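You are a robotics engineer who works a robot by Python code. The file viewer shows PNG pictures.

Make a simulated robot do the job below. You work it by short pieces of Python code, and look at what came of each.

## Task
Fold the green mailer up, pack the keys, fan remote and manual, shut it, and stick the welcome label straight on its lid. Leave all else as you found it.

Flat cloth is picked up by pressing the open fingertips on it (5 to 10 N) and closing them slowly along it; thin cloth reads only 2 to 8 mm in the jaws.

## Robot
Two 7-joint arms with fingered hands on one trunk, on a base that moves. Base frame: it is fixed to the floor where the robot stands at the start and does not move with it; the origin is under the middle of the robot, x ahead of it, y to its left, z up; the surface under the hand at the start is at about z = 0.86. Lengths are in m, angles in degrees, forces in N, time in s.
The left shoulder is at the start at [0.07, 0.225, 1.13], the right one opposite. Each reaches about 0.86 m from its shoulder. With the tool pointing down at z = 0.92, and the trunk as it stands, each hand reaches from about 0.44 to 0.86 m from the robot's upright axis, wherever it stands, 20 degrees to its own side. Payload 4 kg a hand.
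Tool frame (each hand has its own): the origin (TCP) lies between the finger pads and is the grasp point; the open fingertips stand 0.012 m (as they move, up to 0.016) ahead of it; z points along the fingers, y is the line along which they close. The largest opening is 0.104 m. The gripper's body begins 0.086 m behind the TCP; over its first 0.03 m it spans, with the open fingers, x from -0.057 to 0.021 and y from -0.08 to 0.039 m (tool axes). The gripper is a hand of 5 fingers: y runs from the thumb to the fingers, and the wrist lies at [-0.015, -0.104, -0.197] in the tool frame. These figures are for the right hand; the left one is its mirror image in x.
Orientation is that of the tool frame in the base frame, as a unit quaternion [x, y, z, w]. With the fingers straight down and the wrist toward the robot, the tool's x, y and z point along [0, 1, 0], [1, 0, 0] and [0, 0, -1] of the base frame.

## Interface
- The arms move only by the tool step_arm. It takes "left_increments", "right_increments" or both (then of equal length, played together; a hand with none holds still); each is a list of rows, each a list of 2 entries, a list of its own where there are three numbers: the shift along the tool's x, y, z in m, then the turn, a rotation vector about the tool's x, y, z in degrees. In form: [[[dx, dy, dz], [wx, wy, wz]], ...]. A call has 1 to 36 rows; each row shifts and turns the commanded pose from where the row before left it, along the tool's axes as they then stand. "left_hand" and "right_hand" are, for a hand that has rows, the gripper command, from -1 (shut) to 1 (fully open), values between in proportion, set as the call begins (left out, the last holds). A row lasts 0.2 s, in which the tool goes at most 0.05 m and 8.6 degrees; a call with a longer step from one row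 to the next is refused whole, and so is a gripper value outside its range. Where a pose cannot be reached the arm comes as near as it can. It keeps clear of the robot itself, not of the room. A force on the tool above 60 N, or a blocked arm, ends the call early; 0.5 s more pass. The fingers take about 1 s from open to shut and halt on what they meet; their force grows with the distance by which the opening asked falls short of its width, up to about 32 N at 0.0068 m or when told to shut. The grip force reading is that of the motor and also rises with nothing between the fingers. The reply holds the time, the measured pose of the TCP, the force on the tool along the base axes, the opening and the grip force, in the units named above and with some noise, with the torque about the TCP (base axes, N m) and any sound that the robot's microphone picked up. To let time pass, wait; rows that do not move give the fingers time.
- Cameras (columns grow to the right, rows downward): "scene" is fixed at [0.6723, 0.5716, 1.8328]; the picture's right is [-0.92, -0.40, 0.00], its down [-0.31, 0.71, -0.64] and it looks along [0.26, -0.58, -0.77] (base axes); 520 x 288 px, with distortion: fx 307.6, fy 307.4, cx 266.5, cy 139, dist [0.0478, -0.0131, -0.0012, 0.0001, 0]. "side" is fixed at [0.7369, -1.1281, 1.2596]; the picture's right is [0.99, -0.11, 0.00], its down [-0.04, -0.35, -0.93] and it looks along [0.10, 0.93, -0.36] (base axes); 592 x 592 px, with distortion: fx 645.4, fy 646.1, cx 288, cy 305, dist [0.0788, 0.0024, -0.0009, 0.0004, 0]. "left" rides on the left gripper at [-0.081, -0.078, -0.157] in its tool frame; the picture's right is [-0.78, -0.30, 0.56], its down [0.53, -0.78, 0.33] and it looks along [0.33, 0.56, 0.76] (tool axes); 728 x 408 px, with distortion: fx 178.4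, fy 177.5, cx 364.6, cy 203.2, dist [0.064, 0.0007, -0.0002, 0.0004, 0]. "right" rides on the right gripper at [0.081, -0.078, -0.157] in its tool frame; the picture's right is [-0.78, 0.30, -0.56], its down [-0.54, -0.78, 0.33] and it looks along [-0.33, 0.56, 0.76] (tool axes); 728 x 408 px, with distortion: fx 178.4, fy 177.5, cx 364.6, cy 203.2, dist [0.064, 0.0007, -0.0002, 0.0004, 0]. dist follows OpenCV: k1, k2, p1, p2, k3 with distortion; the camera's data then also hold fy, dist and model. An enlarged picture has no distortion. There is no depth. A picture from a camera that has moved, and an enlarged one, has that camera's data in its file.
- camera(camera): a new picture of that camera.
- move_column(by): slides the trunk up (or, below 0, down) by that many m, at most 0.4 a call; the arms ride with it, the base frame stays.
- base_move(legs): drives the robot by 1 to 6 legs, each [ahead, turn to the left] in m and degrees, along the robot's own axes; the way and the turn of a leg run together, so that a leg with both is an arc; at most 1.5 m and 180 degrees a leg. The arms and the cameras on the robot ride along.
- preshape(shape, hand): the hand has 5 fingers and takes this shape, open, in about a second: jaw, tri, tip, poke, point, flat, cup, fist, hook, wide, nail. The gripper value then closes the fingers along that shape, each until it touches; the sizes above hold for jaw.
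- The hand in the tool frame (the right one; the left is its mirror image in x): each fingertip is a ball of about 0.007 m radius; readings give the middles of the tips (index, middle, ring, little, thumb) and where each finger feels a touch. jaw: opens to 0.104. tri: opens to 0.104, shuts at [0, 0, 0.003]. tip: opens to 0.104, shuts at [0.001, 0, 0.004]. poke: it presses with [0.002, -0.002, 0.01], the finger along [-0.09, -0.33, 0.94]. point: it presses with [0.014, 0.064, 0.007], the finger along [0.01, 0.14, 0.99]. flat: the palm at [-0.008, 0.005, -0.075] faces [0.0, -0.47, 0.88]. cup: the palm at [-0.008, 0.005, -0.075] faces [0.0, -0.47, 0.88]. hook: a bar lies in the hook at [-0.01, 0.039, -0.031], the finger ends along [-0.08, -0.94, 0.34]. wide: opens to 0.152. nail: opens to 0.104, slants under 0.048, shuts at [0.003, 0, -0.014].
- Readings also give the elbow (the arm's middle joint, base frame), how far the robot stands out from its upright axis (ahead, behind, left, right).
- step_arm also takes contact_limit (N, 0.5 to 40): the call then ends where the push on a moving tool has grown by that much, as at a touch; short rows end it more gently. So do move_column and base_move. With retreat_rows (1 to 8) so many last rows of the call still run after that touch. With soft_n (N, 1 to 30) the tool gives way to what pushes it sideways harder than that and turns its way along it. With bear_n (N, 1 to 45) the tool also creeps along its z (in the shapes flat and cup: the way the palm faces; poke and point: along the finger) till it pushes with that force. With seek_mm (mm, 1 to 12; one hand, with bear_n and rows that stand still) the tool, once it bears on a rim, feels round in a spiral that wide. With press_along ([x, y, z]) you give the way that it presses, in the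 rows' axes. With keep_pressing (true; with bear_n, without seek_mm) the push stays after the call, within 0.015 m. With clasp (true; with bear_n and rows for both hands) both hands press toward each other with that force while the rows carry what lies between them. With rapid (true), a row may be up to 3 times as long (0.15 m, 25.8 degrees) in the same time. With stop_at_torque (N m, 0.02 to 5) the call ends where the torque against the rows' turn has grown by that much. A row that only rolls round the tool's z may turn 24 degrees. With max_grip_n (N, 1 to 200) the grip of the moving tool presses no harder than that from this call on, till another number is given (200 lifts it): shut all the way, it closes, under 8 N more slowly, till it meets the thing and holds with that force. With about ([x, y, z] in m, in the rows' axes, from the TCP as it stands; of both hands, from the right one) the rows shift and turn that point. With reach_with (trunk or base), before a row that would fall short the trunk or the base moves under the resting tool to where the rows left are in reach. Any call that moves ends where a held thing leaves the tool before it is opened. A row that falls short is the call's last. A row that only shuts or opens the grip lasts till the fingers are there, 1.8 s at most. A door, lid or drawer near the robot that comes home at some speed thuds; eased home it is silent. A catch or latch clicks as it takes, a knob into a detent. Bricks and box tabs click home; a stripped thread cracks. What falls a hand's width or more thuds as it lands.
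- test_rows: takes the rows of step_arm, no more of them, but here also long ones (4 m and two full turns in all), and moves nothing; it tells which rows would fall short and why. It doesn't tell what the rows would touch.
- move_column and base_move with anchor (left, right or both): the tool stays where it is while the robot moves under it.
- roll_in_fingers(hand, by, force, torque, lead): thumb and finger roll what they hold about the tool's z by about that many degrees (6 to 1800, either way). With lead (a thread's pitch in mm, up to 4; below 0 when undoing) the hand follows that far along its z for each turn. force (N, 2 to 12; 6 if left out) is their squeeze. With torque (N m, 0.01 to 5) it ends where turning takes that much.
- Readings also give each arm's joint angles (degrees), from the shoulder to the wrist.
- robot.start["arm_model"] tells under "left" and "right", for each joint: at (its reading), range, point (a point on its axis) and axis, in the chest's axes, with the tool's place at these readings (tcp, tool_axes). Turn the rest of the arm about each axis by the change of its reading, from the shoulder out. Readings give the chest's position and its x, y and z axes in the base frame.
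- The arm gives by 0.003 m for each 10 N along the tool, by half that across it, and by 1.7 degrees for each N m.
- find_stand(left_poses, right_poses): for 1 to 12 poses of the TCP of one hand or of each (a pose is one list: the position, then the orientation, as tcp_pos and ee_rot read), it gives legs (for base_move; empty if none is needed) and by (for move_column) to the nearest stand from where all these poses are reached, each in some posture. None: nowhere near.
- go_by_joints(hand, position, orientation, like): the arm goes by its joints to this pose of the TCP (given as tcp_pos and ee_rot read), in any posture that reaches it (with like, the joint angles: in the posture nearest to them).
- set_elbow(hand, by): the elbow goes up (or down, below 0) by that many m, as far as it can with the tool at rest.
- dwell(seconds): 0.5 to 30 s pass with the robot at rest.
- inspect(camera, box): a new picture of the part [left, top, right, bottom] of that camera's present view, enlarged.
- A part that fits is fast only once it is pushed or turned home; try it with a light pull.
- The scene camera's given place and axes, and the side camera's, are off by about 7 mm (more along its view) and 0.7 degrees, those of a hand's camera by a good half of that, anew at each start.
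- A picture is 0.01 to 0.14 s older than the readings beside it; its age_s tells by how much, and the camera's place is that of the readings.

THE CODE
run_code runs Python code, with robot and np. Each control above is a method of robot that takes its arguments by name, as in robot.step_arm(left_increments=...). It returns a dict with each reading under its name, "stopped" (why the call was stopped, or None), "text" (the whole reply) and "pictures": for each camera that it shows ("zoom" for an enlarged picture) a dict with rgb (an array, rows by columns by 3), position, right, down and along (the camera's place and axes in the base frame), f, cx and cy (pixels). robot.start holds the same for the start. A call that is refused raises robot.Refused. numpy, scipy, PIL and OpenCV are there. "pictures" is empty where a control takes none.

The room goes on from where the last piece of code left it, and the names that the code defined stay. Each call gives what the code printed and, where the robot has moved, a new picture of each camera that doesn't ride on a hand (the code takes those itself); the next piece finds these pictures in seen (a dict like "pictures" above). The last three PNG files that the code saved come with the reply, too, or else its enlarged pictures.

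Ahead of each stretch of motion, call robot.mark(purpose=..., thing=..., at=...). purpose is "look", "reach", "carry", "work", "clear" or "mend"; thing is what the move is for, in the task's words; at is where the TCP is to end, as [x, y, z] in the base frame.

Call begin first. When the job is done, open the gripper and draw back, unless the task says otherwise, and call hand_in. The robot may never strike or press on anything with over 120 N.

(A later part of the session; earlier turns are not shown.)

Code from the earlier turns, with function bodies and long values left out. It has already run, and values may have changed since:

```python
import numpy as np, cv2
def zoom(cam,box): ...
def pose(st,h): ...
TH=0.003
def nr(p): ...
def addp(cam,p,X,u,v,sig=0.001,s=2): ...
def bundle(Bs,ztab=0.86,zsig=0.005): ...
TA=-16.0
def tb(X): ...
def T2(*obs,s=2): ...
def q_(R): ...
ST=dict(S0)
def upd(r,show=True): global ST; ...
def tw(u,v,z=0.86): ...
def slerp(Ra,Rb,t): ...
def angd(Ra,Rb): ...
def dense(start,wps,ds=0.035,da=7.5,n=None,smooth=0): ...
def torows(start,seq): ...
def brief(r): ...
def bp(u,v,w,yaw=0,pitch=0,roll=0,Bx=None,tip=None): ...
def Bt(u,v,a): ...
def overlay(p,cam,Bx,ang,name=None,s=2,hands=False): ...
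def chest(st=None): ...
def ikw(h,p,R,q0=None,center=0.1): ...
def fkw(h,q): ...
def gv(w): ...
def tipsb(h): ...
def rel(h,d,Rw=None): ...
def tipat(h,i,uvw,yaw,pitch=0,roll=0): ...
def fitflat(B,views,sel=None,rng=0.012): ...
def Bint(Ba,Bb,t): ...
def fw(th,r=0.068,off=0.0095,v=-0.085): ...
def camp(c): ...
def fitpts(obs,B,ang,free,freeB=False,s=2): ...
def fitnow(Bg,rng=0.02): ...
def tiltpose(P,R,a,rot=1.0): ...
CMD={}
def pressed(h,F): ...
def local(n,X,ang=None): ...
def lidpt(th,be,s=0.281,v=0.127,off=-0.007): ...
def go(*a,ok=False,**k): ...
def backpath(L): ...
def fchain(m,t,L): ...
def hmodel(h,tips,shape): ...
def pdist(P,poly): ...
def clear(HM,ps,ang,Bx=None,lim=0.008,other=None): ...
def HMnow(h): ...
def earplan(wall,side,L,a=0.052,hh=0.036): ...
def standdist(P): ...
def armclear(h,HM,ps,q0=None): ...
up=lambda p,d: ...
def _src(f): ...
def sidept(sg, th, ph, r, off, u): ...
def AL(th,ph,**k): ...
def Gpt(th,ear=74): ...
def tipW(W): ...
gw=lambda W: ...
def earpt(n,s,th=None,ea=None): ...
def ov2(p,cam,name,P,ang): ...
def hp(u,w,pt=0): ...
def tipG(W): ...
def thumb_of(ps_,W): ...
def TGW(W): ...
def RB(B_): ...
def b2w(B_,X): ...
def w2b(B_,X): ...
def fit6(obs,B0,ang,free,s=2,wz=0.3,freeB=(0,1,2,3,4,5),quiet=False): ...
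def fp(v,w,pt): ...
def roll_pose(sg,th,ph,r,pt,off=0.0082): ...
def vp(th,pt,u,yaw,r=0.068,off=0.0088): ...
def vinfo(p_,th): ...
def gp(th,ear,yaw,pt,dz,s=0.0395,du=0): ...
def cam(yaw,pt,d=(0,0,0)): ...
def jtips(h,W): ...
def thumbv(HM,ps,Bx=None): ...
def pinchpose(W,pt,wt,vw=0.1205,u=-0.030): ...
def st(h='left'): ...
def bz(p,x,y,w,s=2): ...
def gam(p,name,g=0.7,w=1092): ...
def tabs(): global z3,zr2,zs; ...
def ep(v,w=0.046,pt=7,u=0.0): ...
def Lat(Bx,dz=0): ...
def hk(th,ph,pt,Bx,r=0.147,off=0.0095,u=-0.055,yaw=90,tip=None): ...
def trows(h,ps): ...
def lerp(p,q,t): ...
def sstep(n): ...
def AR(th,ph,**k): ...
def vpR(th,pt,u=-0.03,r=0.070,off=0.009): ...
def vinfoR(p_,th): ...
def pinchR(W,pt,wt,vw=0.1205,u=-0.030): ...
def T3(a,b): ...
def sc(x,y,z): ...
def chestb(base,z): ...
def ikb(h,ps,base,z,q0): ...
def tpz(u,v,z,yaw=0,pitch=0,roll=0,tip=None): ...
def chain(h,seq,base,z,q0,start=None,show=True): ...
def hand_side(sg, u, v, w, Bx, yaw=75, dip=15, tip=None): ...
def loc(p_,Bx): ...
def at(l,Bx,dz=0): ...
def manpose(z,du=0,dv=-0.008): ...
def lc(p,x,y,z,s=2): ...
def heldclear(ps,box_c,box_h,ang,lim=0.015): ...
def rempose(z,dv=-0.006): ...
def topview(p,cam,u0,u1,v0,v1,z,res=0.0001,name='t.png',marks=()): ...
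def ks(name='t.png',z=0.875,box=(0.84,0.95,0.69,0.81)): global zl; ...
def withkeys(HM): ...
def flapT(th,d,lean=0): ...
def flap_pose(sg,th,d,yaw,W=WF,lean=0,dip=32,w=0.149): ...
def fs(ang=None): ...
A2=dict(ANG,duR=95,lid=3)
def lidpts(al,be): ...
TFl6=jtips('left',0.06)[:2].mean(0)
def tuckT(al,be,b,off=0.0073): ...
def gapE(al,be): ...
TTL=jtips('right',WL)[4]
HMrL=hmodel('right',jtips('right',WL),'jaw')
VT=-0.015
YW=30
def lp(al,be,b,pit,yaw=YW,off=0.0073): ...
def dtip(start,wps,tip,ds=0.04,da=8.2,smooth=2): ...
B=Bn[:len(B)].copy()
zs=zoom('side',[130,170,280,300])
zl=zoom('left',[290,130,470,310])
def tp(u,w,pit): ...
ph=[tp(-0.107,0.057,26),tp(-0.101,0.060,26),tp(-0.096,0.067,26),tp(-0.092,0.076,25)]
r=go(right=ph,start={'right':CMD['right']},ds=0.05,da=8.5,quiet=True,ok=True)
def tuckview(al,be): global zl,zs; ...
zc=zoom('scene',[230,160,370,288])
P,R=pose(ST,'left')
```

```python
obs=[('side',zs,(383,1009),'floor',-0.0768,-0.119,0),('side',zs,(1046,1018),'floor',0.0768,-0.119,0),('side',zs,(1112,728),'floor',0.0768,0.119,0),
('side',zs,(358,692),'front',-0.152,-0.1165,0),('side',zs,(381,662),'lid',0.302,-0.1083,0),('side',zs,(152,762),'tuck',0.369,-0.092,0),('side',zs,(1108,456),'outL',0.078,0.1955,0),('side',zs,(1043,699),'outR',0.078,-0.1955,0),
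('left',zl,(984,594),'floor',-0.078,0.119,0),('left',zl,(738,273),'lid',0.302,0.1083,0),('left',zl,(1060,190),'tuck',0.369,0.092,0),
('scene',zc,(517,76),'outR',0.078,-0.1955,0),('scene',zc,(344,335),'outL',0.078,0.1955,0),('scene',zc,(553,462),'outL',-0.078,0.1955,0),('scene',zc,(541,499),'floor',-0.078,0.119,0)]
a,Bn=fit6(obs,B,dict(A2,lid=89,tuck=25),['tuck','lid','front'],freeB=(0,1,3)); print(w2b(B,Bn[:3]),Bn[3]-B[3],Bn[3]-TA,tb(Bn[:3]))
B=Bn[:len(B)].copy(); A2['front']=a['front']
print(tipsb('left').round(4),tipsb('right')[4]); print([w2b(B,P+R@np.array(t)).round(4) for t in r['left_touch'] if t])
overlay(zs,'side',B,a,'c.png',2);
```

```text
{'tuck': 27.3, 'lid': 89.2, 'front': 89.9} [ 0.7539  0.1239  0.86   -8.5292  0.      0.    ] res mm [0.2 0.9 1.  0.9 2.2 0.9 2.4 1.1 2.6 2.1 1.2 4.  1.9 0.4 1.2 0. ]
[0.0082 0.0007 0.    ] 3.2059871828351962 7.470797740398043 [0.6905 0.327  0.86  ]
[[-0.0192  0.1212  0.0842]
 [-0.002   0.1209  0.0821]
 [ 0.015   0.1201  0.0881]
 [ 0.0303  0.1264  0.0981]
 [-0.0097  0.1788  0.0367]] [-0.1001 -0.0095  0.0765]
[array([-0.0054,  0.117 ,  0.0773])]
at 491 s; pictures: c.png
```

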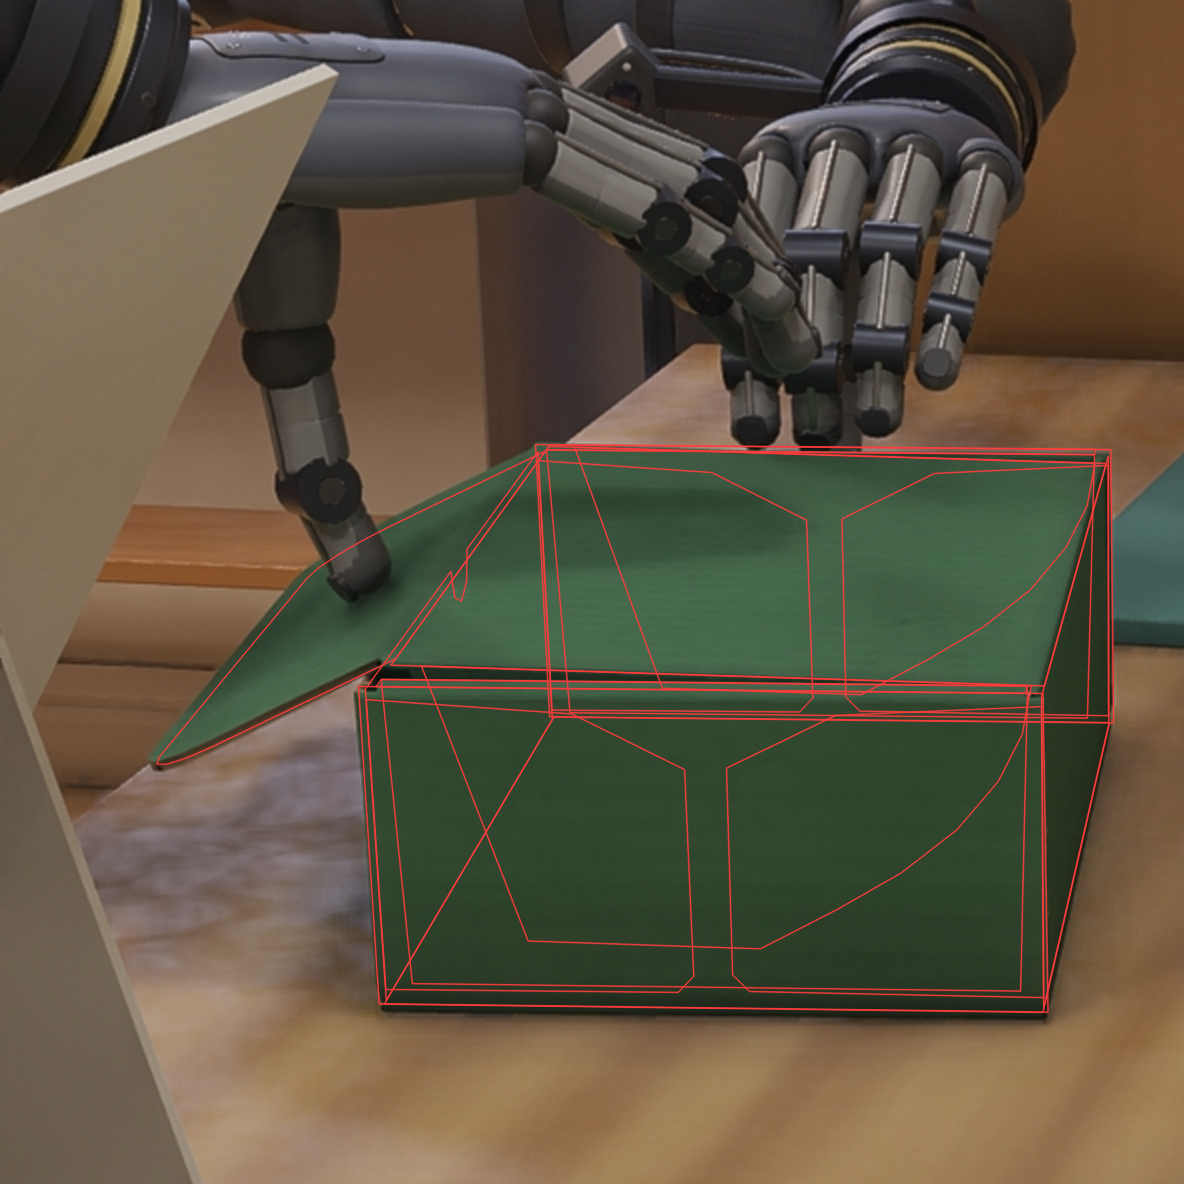

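```python
VT=0.035; YW=20
def tp(u,w,pit,v=None): return bp(u,VT if v is None else v,w,YW,pit,tip=TTL)
def lp(al,be,b,pit,off=0.0073,v=None): T=tuckT(al,be,b,off); return tp(T[0],T[1],pit,v)
wr=[bp(-0.108,-0.008,0.083,26,24,tip=TTL),bp(-0.115,0.0,0.10,24,22,tip=TTL),lp(72,18,0.052,19,0.008,v=0.012),lp(62,18,0.056,16,0.008,v=0.024),lp(53,18,0.06,14,0.009),lp(47,18,0.062,12,0.011)]
wl=[bp(-0.010,0.1185,0.082,-90,38,tip=TFl6),bp(-0.010,0.1175,0.090,-90,38,tip=TFl6),bp(-0.010,0.1162,0.088,-90,38,tip=TFl6),bp(-0.010,0.116,0.080,-90,38,tip=TFl6),bp(-0.010,0.1155,0.073,-90,38,tip=TFl6),bp(-0.010,0.115,0.067,-90,38,tip=TFl6)]
HL=HMnow('left'); PL=pose(ST,'left')
for p in wr: print(w2b(B,p[0]+p[1]@TTL).round(3),clear(HMrL,p,dict(A2,lid=89,tuck=27),lim=0.015,other=(HL,PL)))
print(trows('right',dense(pose(ST,'right'),wr+[tp(-0.095,0.18,14),tp(-0.085,0.12,18),tp(-0.079,0.085,20)],0.04,8)).split('\n')[0])
robot.mark(purpose='mend',thing='tuck flap of the mailer lid',at=[float(x) for x in wr[-1][0]])
r=go(right=wr,left=wl,start={'right':CMD['right'],'left':CMD['left']},ds=0.05,da=8.5,quiet=True,ok=True)
fs(); print(tipsb('left').round(4)); P,R=pose(ST,'left'); print([w2b(B,P+R@np.array(t)).round(4) for t in r['left_touch'] if t])
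A=dict(A2,lid=50,tuck=18)
zs=zoom('side',[130,130,300,300]); overlay(zs,'side',B,A,'c.png',2)
pl=robot.camera(camera='left')['pictures']['left']; overlay(pl,'left',B,A,'a.png',2);
```

```text
[-0.108 -0.008  0.083] thumb3-tuck:8
[-0.115 -0.     0.1  ] 
[-0.117  0.012  0.134] 
[-0.108  0.024  0.168] 
[-0.095  0.035  0.198] 
[-0.082  0.035  0.218] 
every row is in reach
None None FL [-2.6  6.8 20. ] FR [-0.1 -0.3  0.7]
L [[-0.0067, 0.0365, 0.0095], [0.0088, 0.0396, 0.0118], None, None, None] R None
   W 0.0607 g 0.1 fing [-0.0098  0.1178  0.081 ] thumb [-0.0118  0.1767  0.0325] tips y [ 0.0364  0.0388  0.0379  0.0386 -0.0386]
   W 0.0997 g 0.1 fing [0.0278 0.0734 0.24  ] thumb [-0.0816  0.0361  0.2165] tips y [ 0.0583  0.0584  0.0601  0.0569 -0.0596]
[[-0.018   0.119   0.0804]
 [-0.0015  0.1167  0.0815]
 [ 0.0162  0.12    0.0844]
 [ 0.0311  0.1273  0.0943]
 [-0.0118  0.1767  0.0325]]
[array([-0.0186,  0.1148,  0.0754]), array([-0.0031,  0.1109,  0.0759])]
at 497 s; pictures: scene, side, c.png, a.png
```

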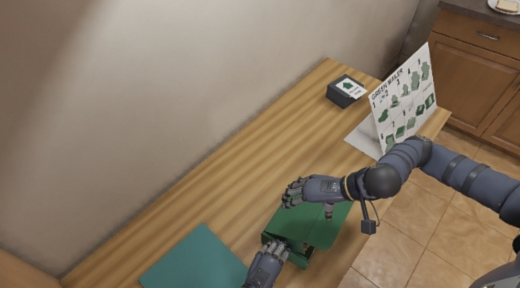

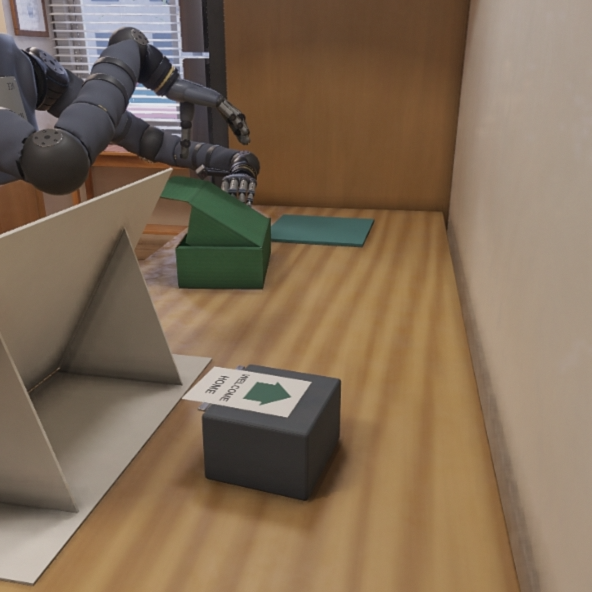

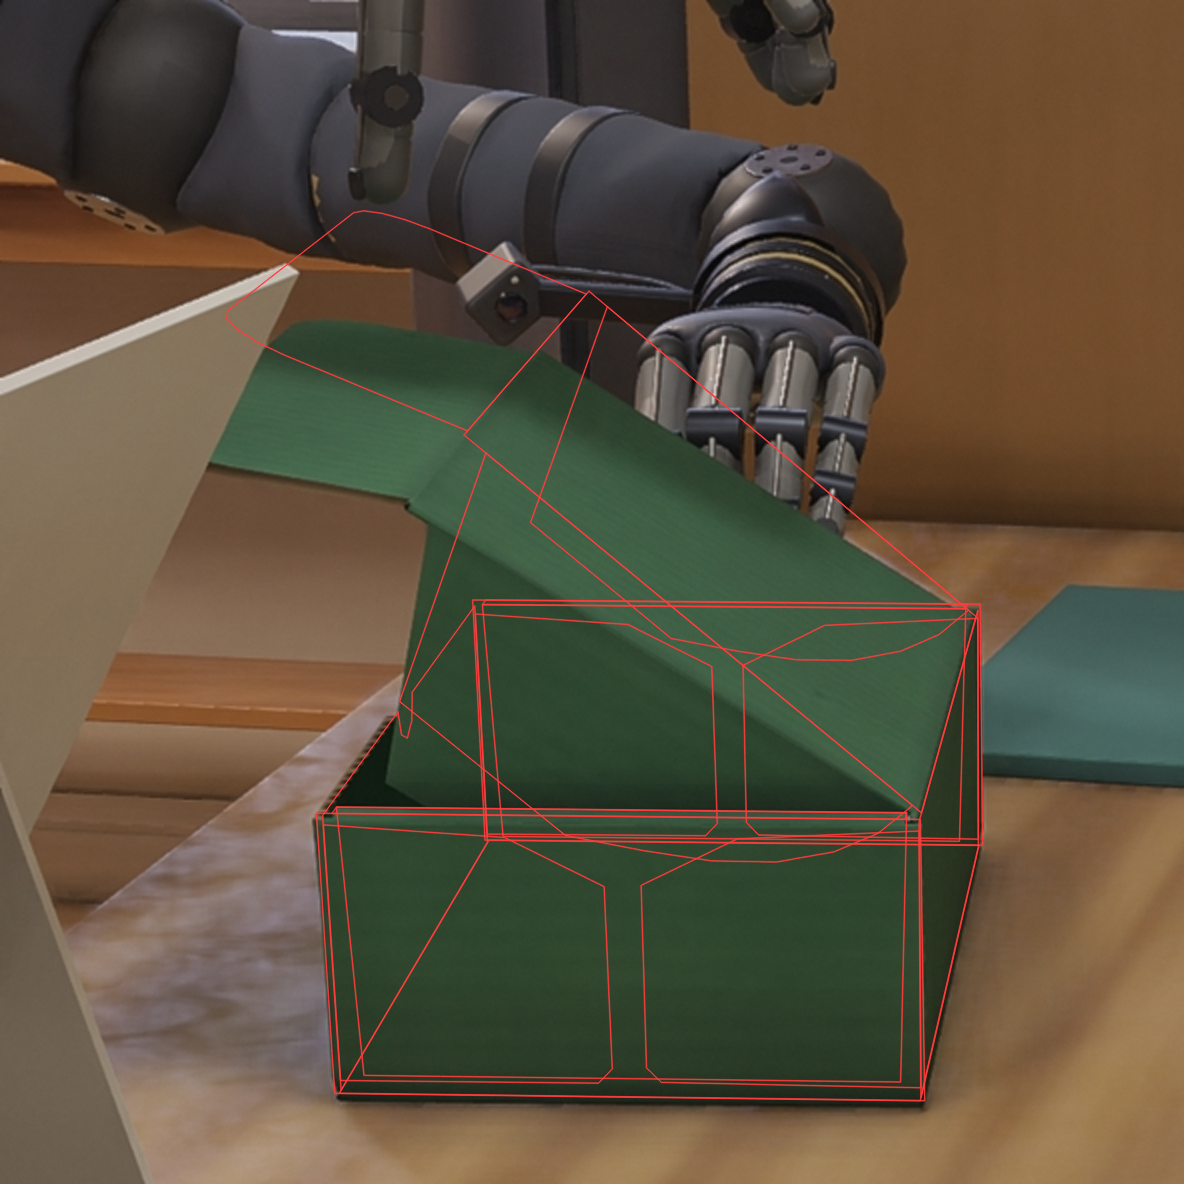

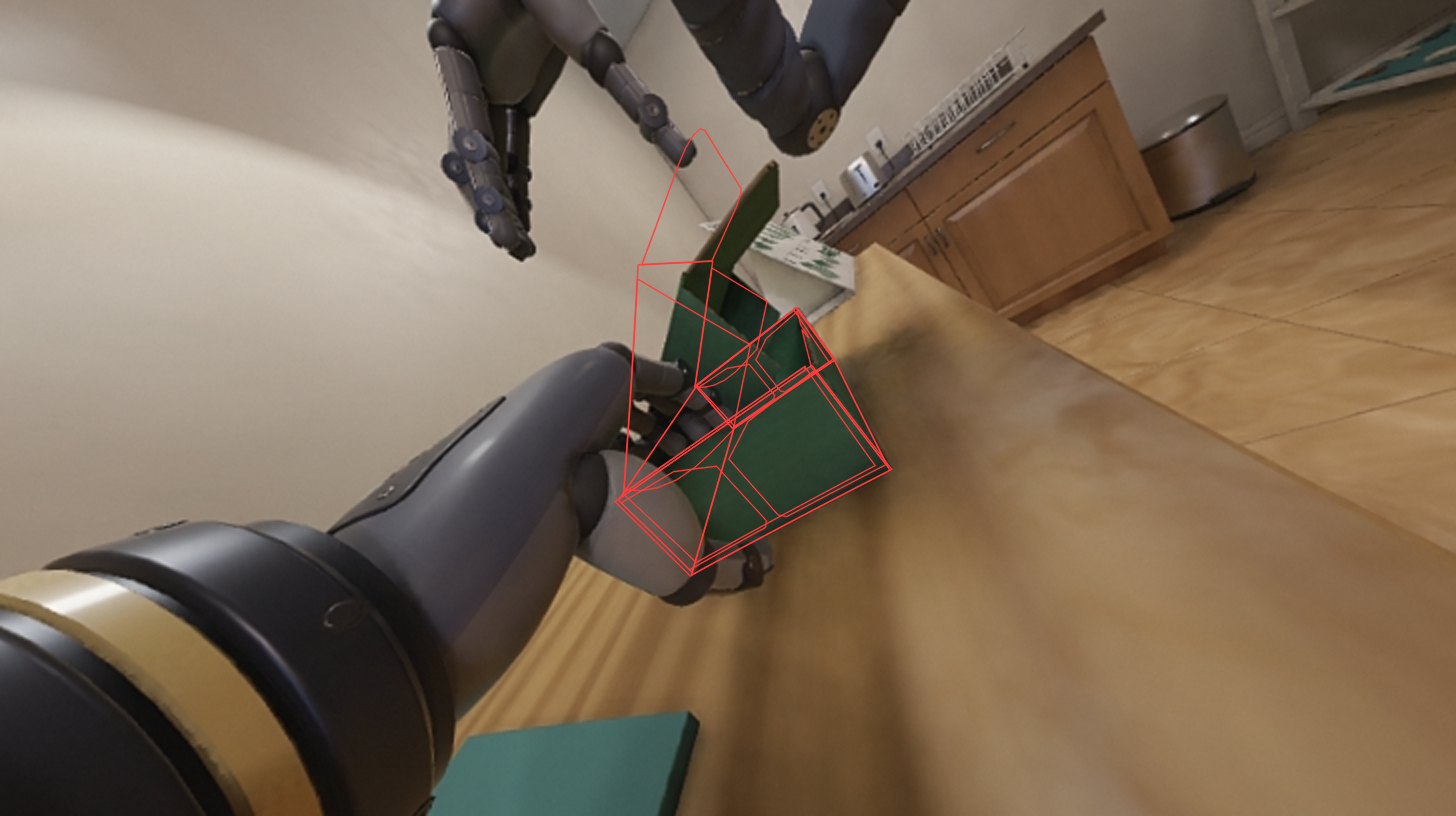

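```python
zl=zoom('left',[300,50,460,250]); gam(zl,'a.png',0.55,1456)
zr=zoom('right',[240,150,440,380]); overlay(zr,'right',B,dict(A2,lid=60,tuck=22),'b.png',2)
obs=[('side',zs,(408,505),'lid',0.302,-0.1083,TH/2),('side',zs,(386,783),'duR',0.2725,-0.1743,TH/2),('side',zs,(298,322),'tuck',0.369,0.092,0),('left',pl,(683,275),'lid',0.302,0.1083,TH/2),('left',pl,(773,163),'tuck',0.369,0.092,TH/2),
('side',zs,(338,1098),'floor',-0.0768,-0.119,0),('side',zs,(923,1103),'floor',0.0768,-0.119,0),('side',zs,(982,848),'floor',0.0768,0.119,0),('side',zs,(316,820),'front',-0.152,-0.1165,0),('left',pl,(889,469),'floor',-0.078,0.119,0)]
a,Bn=fit6(obs,B,dict(A2,lid=60,tuck=22),['tuck','lid','front'],freeB=(0,1,3)); print(w2b(B,Bn[:3]),Bn[3]-B[3])
A2['front']=a['front']; print(np.round(lidpts(a['lid'],a['tuck']),4))
```

```text
{'tuck': 22.0, 'lid': 59.2, 'front': 90.2} [ 0.7534  0.1227  0.86   -8.4433  0.      0.    ] res mm [1.6 1.3 3.  0.6 0.4 0.5 1.5 2.  1.  1.8 0. ]
[-0.0003 -0.0014  0.    ] 0.08586886074374078
[[-0.0504  0.1562]
 [-0.1185  0.1674]
 [-0.119   0.1644]
 [-0.0509  0.1533]]
at 497 s; pictures: a.png, b.png
```

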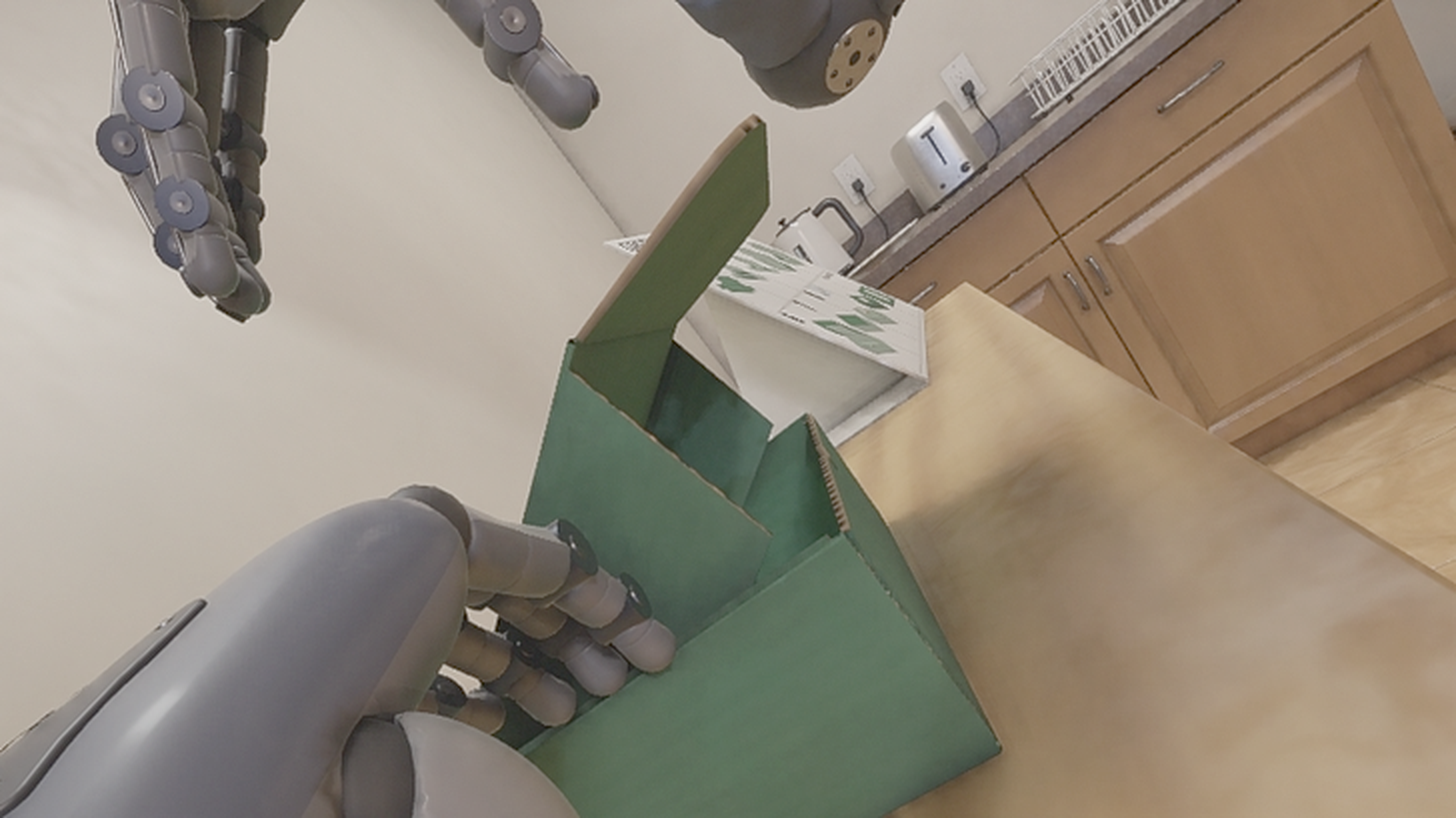

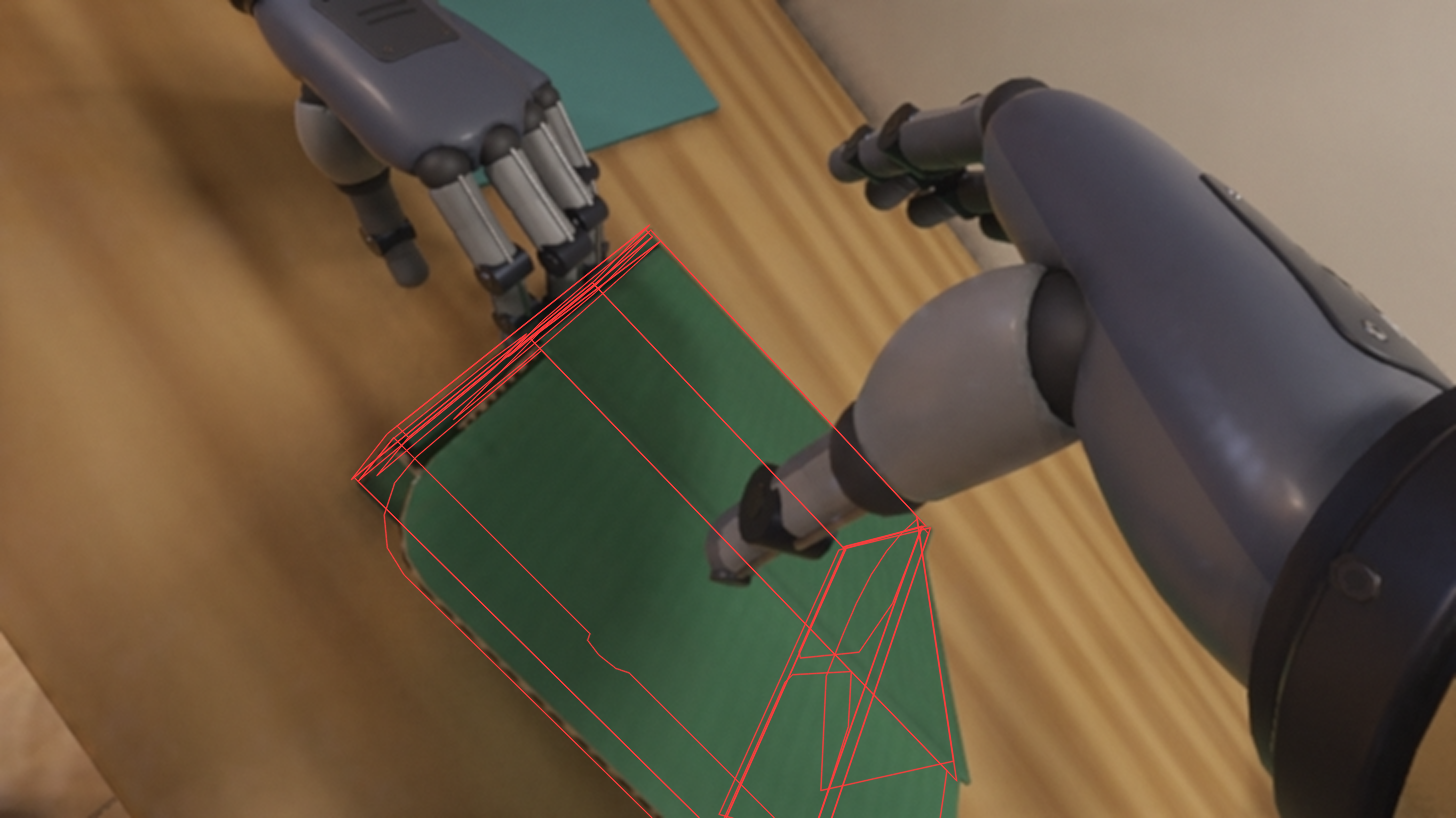

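```python
VT=-0.002
wr=[tp(-0.108,0.203,13,v=0.02),tp(-0.130,0.185,14,v=0.004),tp(-0.133,0.170,14),tp(-0.1255,0.168,14),tp(-0.118,0.164,14),tp(-0.112,0.156,15),tp(-0.107,0.143,16),tp(-0.101,0.126,17)]
wl=[bp(-0.010,0.117,0.067,-90,38,tip=TFl6)]
print([clear(HMrL,p,dict(A2,lid=59.2,tuck=22),lim=0.008) for p in dense(pose(ST,'right'),wr[:4],0.012)])
robot.mark(purpose='work',thing='tuck flap of the mailer lid',at=[float(x) for x in tp(-0.079,0.077,20)[0]])
r=go(right=wr,left=wl,start={'right':CMD['right'],'left':CMD['left']},ds=0.05,da=8.5,quiet=True,ok=True)
fs()
A=dict(A2,lid=56,tuck=72)
zs=zoom('side',[130,130,300,300]); overlay(zs,'side',B,A,'c.png',2)
zl=zoom('left',[300,90,460,250]); overlay(zl,'left',B,A,'a.png',2)
zr=zoom('right',[260,180,440,360]); overlay(zr,'right',B,A,'b.png',2);
```

```text
['', '', '', '', '', '', '', 'thumb3-tuck:7', 'thumb3-tuck:-1']
None None FL [-0.7  0.9 19.5] FR [-5.9 -1.1  2.7]
L [[-0.0068, 0.0366, 0.0103], [0.0094, 0.0375, 0.012], None, None, None] R [None, None, None, None, [-0.0011, -0.0558, -0.0017]]
   W 0.0599 g 0.1 fing [-0.0104  0.1161  0.0834] thumb [-0.0128  0.1757  0.0349] tips y [ 0.0372  0.039   0.0379  0.0386 -0.0386]
   W 0.1017 g 0.1 fing [0.0008 0.0327 0.1587] thumb [-0.1096 -0.0054  0.1276] tips y [ 0.0583  0.0584  0.0601  0.0569 -0.0624]
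at 500 s; pictures: scene, side, c.png, a.png, b.png
```

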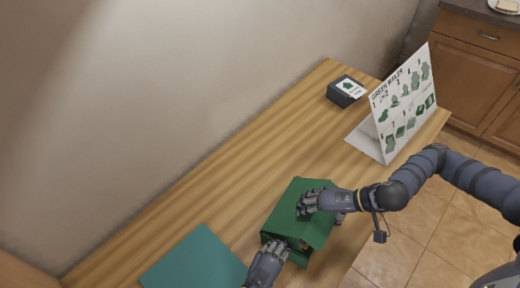

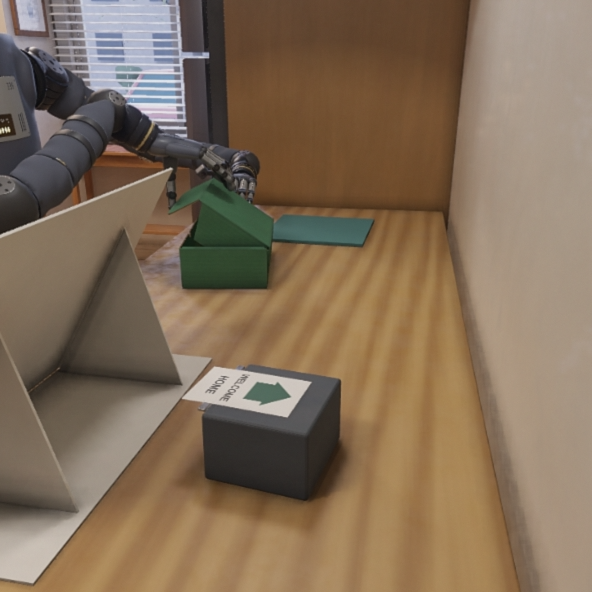

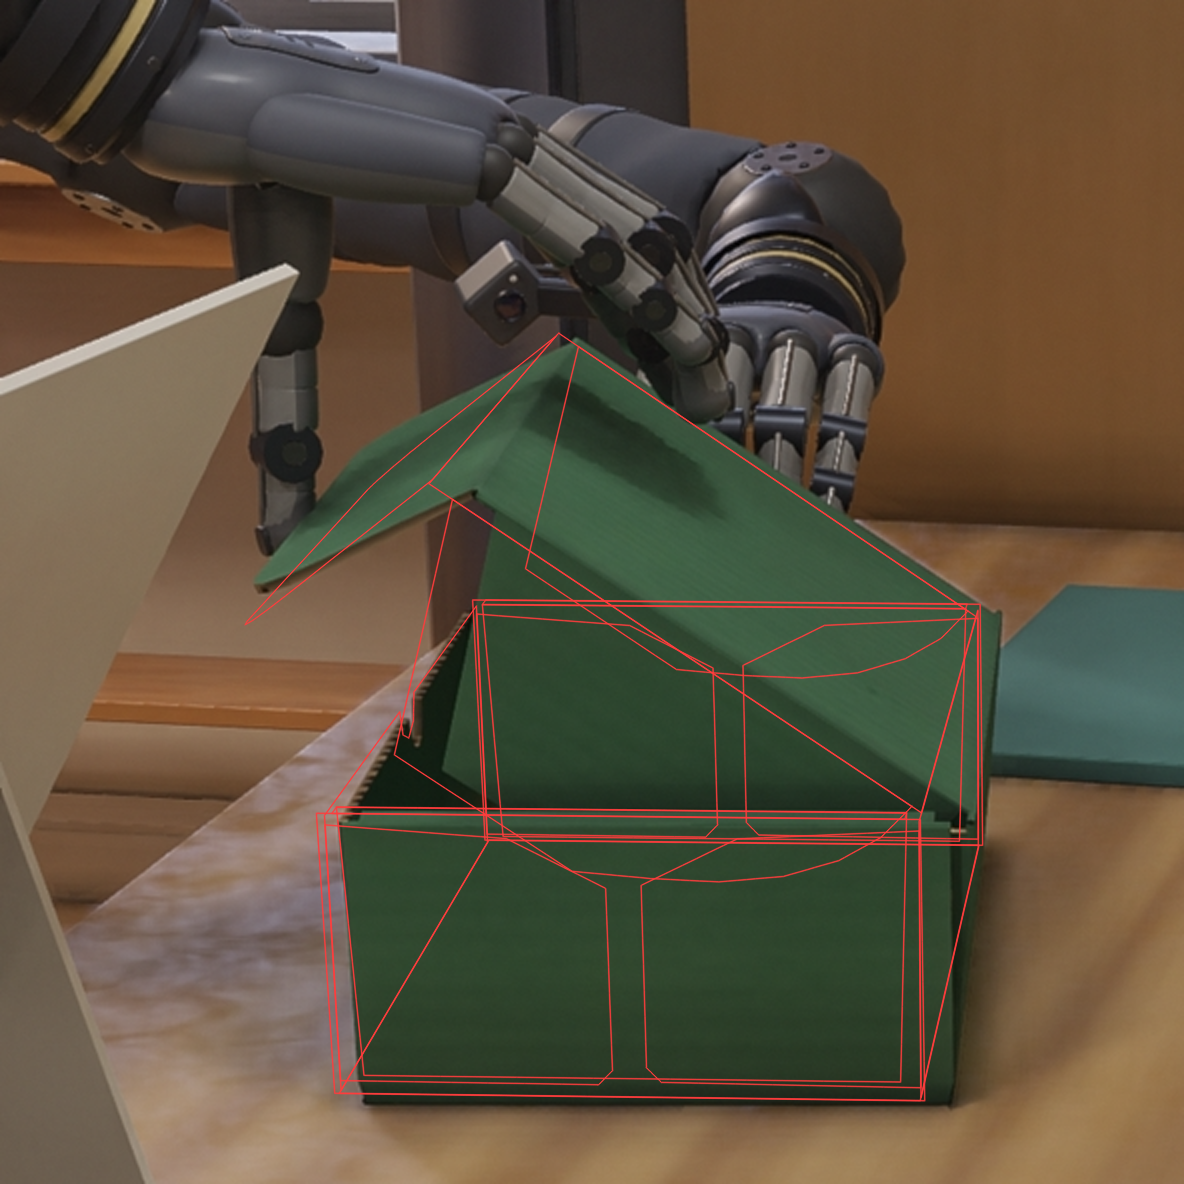

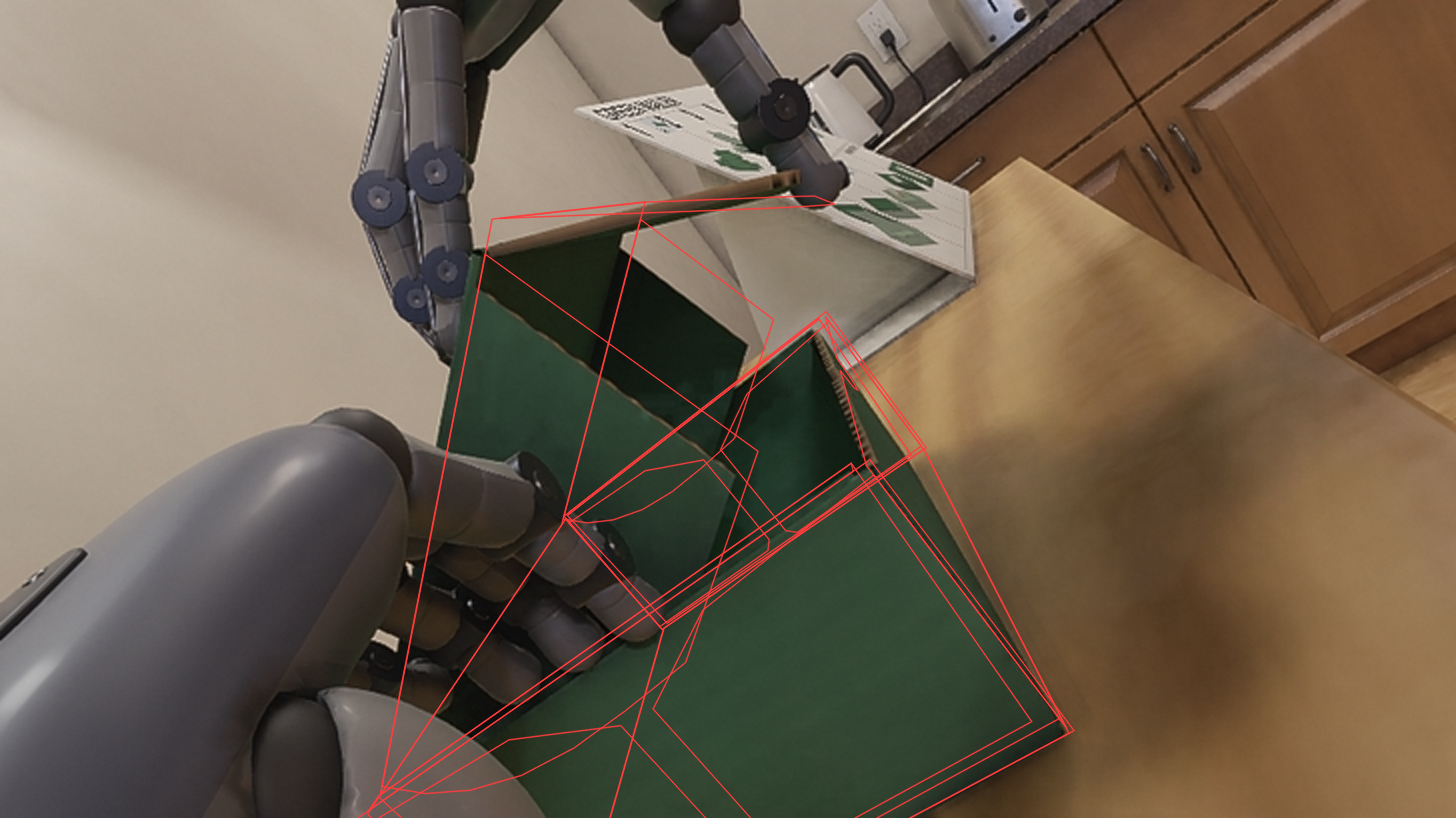

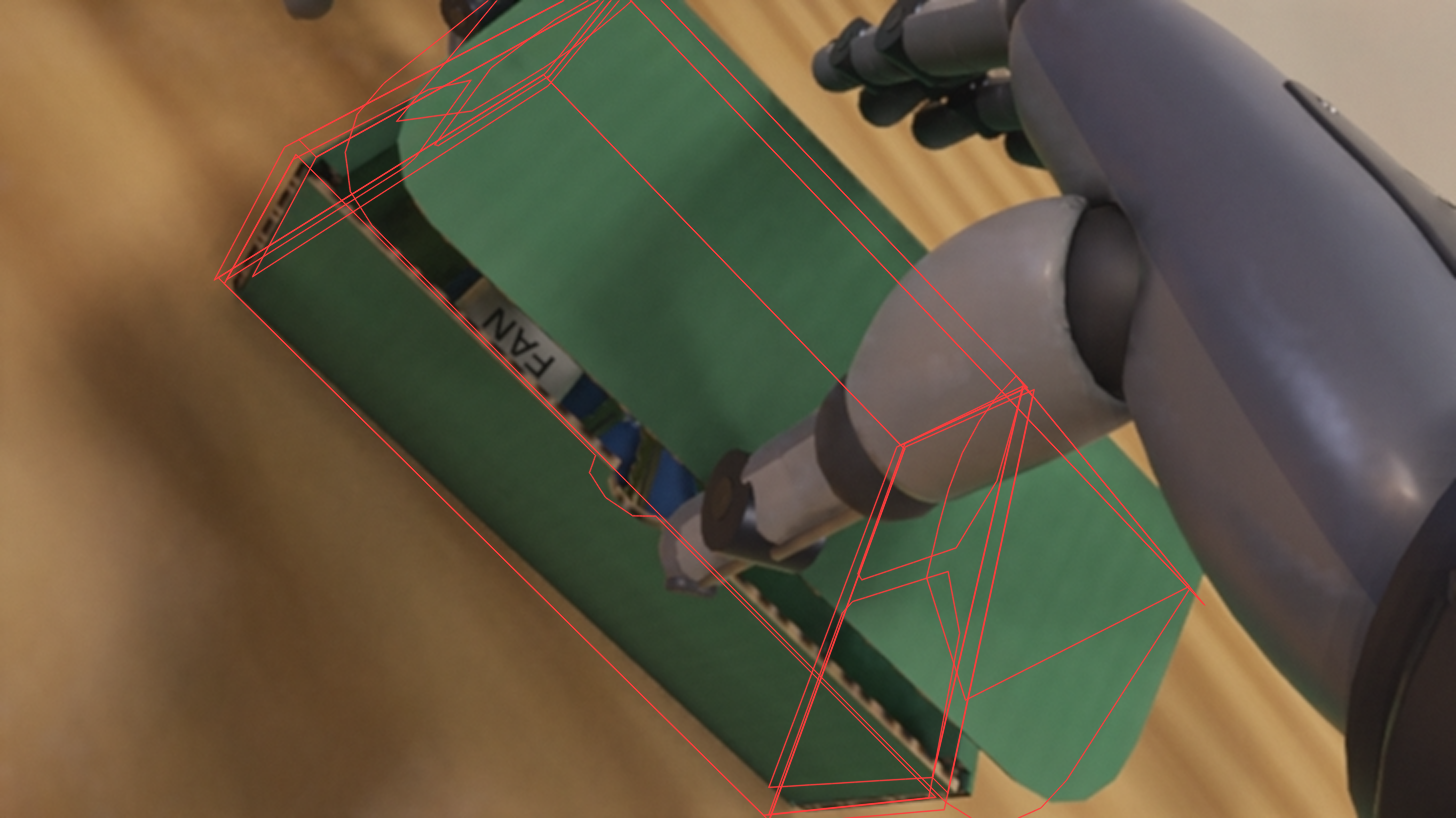

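```python
obs=[('side',zs,(475,493),'lid',0.302,-0.1083,TH/2),('side',zs,(442,768),'duR',0.2725,-0.1743,TH/2),('side',zs,(256,586),'tuck',0.369,-0.092,TH/2),('side',zs,(577,339),'lid',0.302,0.1083,0),('left',zl,(474,252),'lid',0.302,0.1083,TH/2),('left',zl,(798,178),'tuck',0.3705,0.086,TH/2),
('side',zs,(364,1103),'floor',-0.0768,-0.119,0),('side',zs,(951,1105),'floor',0.0768,-0.119,0),('side',zs,(342,822),'front',-0.152,-0.1165,0),('left',zl,(1068,735),'floor',-0.078,0.119,0),
('side',zs,(976,826),'back',0.152,-0.1165,0),('side',zs,(1001,613),'back',0.152,0.1165,0),('right',zr,(232,285),'floor',-0.078,0.119,0),('right',zr,(303,165),'front',-0.152,0.1165,TH/2),('right',zr,(965,795),'front',-0.152,-0.1165,TH/2)]
a,Bn=fit6(obs,B,dict(A2,lid=60,tuck=58),['tuck','lid','front','back'],freeB=(0,1,3)); print(w2b(B,Bn[:3]),Bn[3]-B[3],Bn[3]-TA)
B=Bn[:len(B)].copy(); A2.update(front=a['front'],back=a['back']); print(np.round(lidpts(a['lid'],a['tuck']),4)); print(tipsb('right').round(4)); print(w2b(B,CMD['right'][0]+CMD['right'][1]@TTL))
P,R=pose(ST,'right'); print(w2b(B,P+R@np.array(r['right_touch'][4])))
for al,be in ((60,70),(60,80),(61,90),(62,100),(63,105),(64,108),(66,108),(70,108),(73,106)): print(al,be,np.round(lidpts(al,be)[:2],4).tolist())
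zz=zoom('side',[230,225,290,295]); gam(zz,'c.png',0.7,900)
```

```text
{'tuck': 60.2, 'lid': 60.9, 'front': 88.4, 'back': 85.3} [ 0.7586  0.1207  0.86   -7.0963  0.      0.    ] res mm [0.2 0.6 2.  1.6 1.4 2.2 0.6 0.4 1.6 1.8 0.8 1.9 0.8 1.1 4.1 0. ]
[ 0.0051 -0.0025  0.    ] 1.4329497041209969 8.90374744451904
[[-0.0424  0.1612]
 [-0.1042  0.1305]
 [-0.1028  0.1278]
 [-0.0411  0.1585]]
[[-0.0063  0.0435  0.1588]
 [-0.0007  0.0271  0.1585]
 [ 0.0051  0.0118  0.1625]
 [ 0.0019 -0.0055  0.1802]
 [-0.1148 -0.0001  0.1276]]
[-0.1061  0.0031  0.126 ]
[-0.1092  0.0015  0.1314]
60 70 [[-0.0413, 0.163], [-0.0976, 0.1232]]
60 80 [[-0.0415, 0.1629], [-0.09, 0.1138]]
61 90 [[-0.0431, 0.1605], [-0.0814, 0.1031]]
62 100 [[-0.0447, 0.158], [-0.0713, 0.0944]]
63 105 [[-0.0461, 0.1557], [-0.0659, 0.0896]]
64 108 [[-0.0475, 0.1533], [-0.0627, 0.086]]
66 108 [[-0.0501, 0.1487], [-0.0629, 0.0809]]
70 108 [[-0.0548, 0.1393], [-0.0629, 0.0707]]
73 106 [[-0.0579, 0.132], [-0.0648, 0.0634]]
at 500 s; pictures: c.png
```

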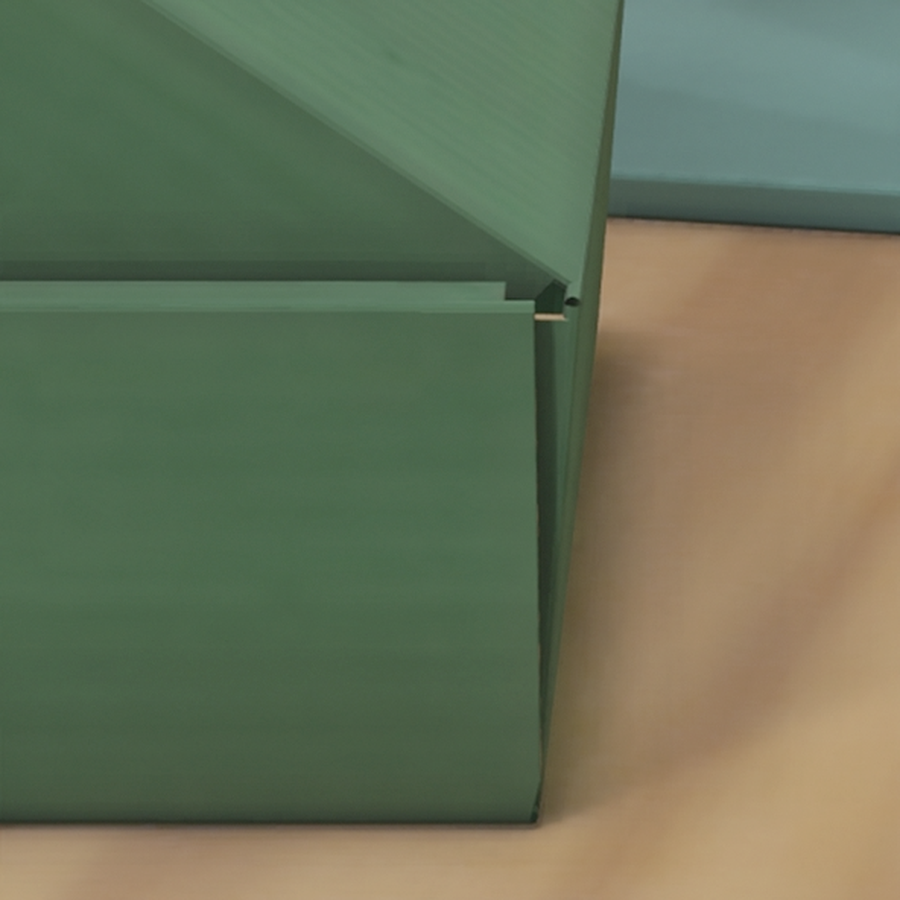

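```python
VT=0.003
wr=[tp(-0.100,0.1195,19),tp(-0.0925,0.1105,21),tp(-0.084,0.100,22),tp(-0.0755,0.091,23),tp(-0.072,0.087,23)]
r=go(right=wr,start={'right':CMD['right']},ds=0.05,da=8.5,quiet=True,ok=True)
fs()
A=dict(A2,lid=62.5,tuck=101)
zs=zoom('side',[150,160,290,300]); overlay(zs,'side',B,A,'c.png',2)
zl=zoom('left',[320,110,460,230]); overlay(zl,'left',B,A,'a.png',2)
zr=zoom('right',[260,180,440,360]); gam(zr,'b.png',0.55,1456)
```

```text
None None FL [ 0.1  0.2 20.6] FR [-2.2 -0.4 -0.1]
L [[-0.0058, 0.0351, 0.01], [0.0084, 0.0373, 0.0121], None, None, None] R [None, None, None, None, [-0.0018, -0.0506, -0.0027]]
   W 0.0599 g 0.0 fing [-0.012  0.118  0.085] thumb [-0.0132  0.1774  0.0368] tips y [ 0.0379  0.0379  0.0379  0.0386 -0.0386]
   W 0.0966 g 0.2 fing [0.0291 0.0355 0.1321] thumb [-0.0733  0.0013  0.0886] tips y [ 0.0583  0.0584  0.0601  0.0569 -0.058 ]
at 501 s; pictures: scene, side, c.png, a.png, b.png
```

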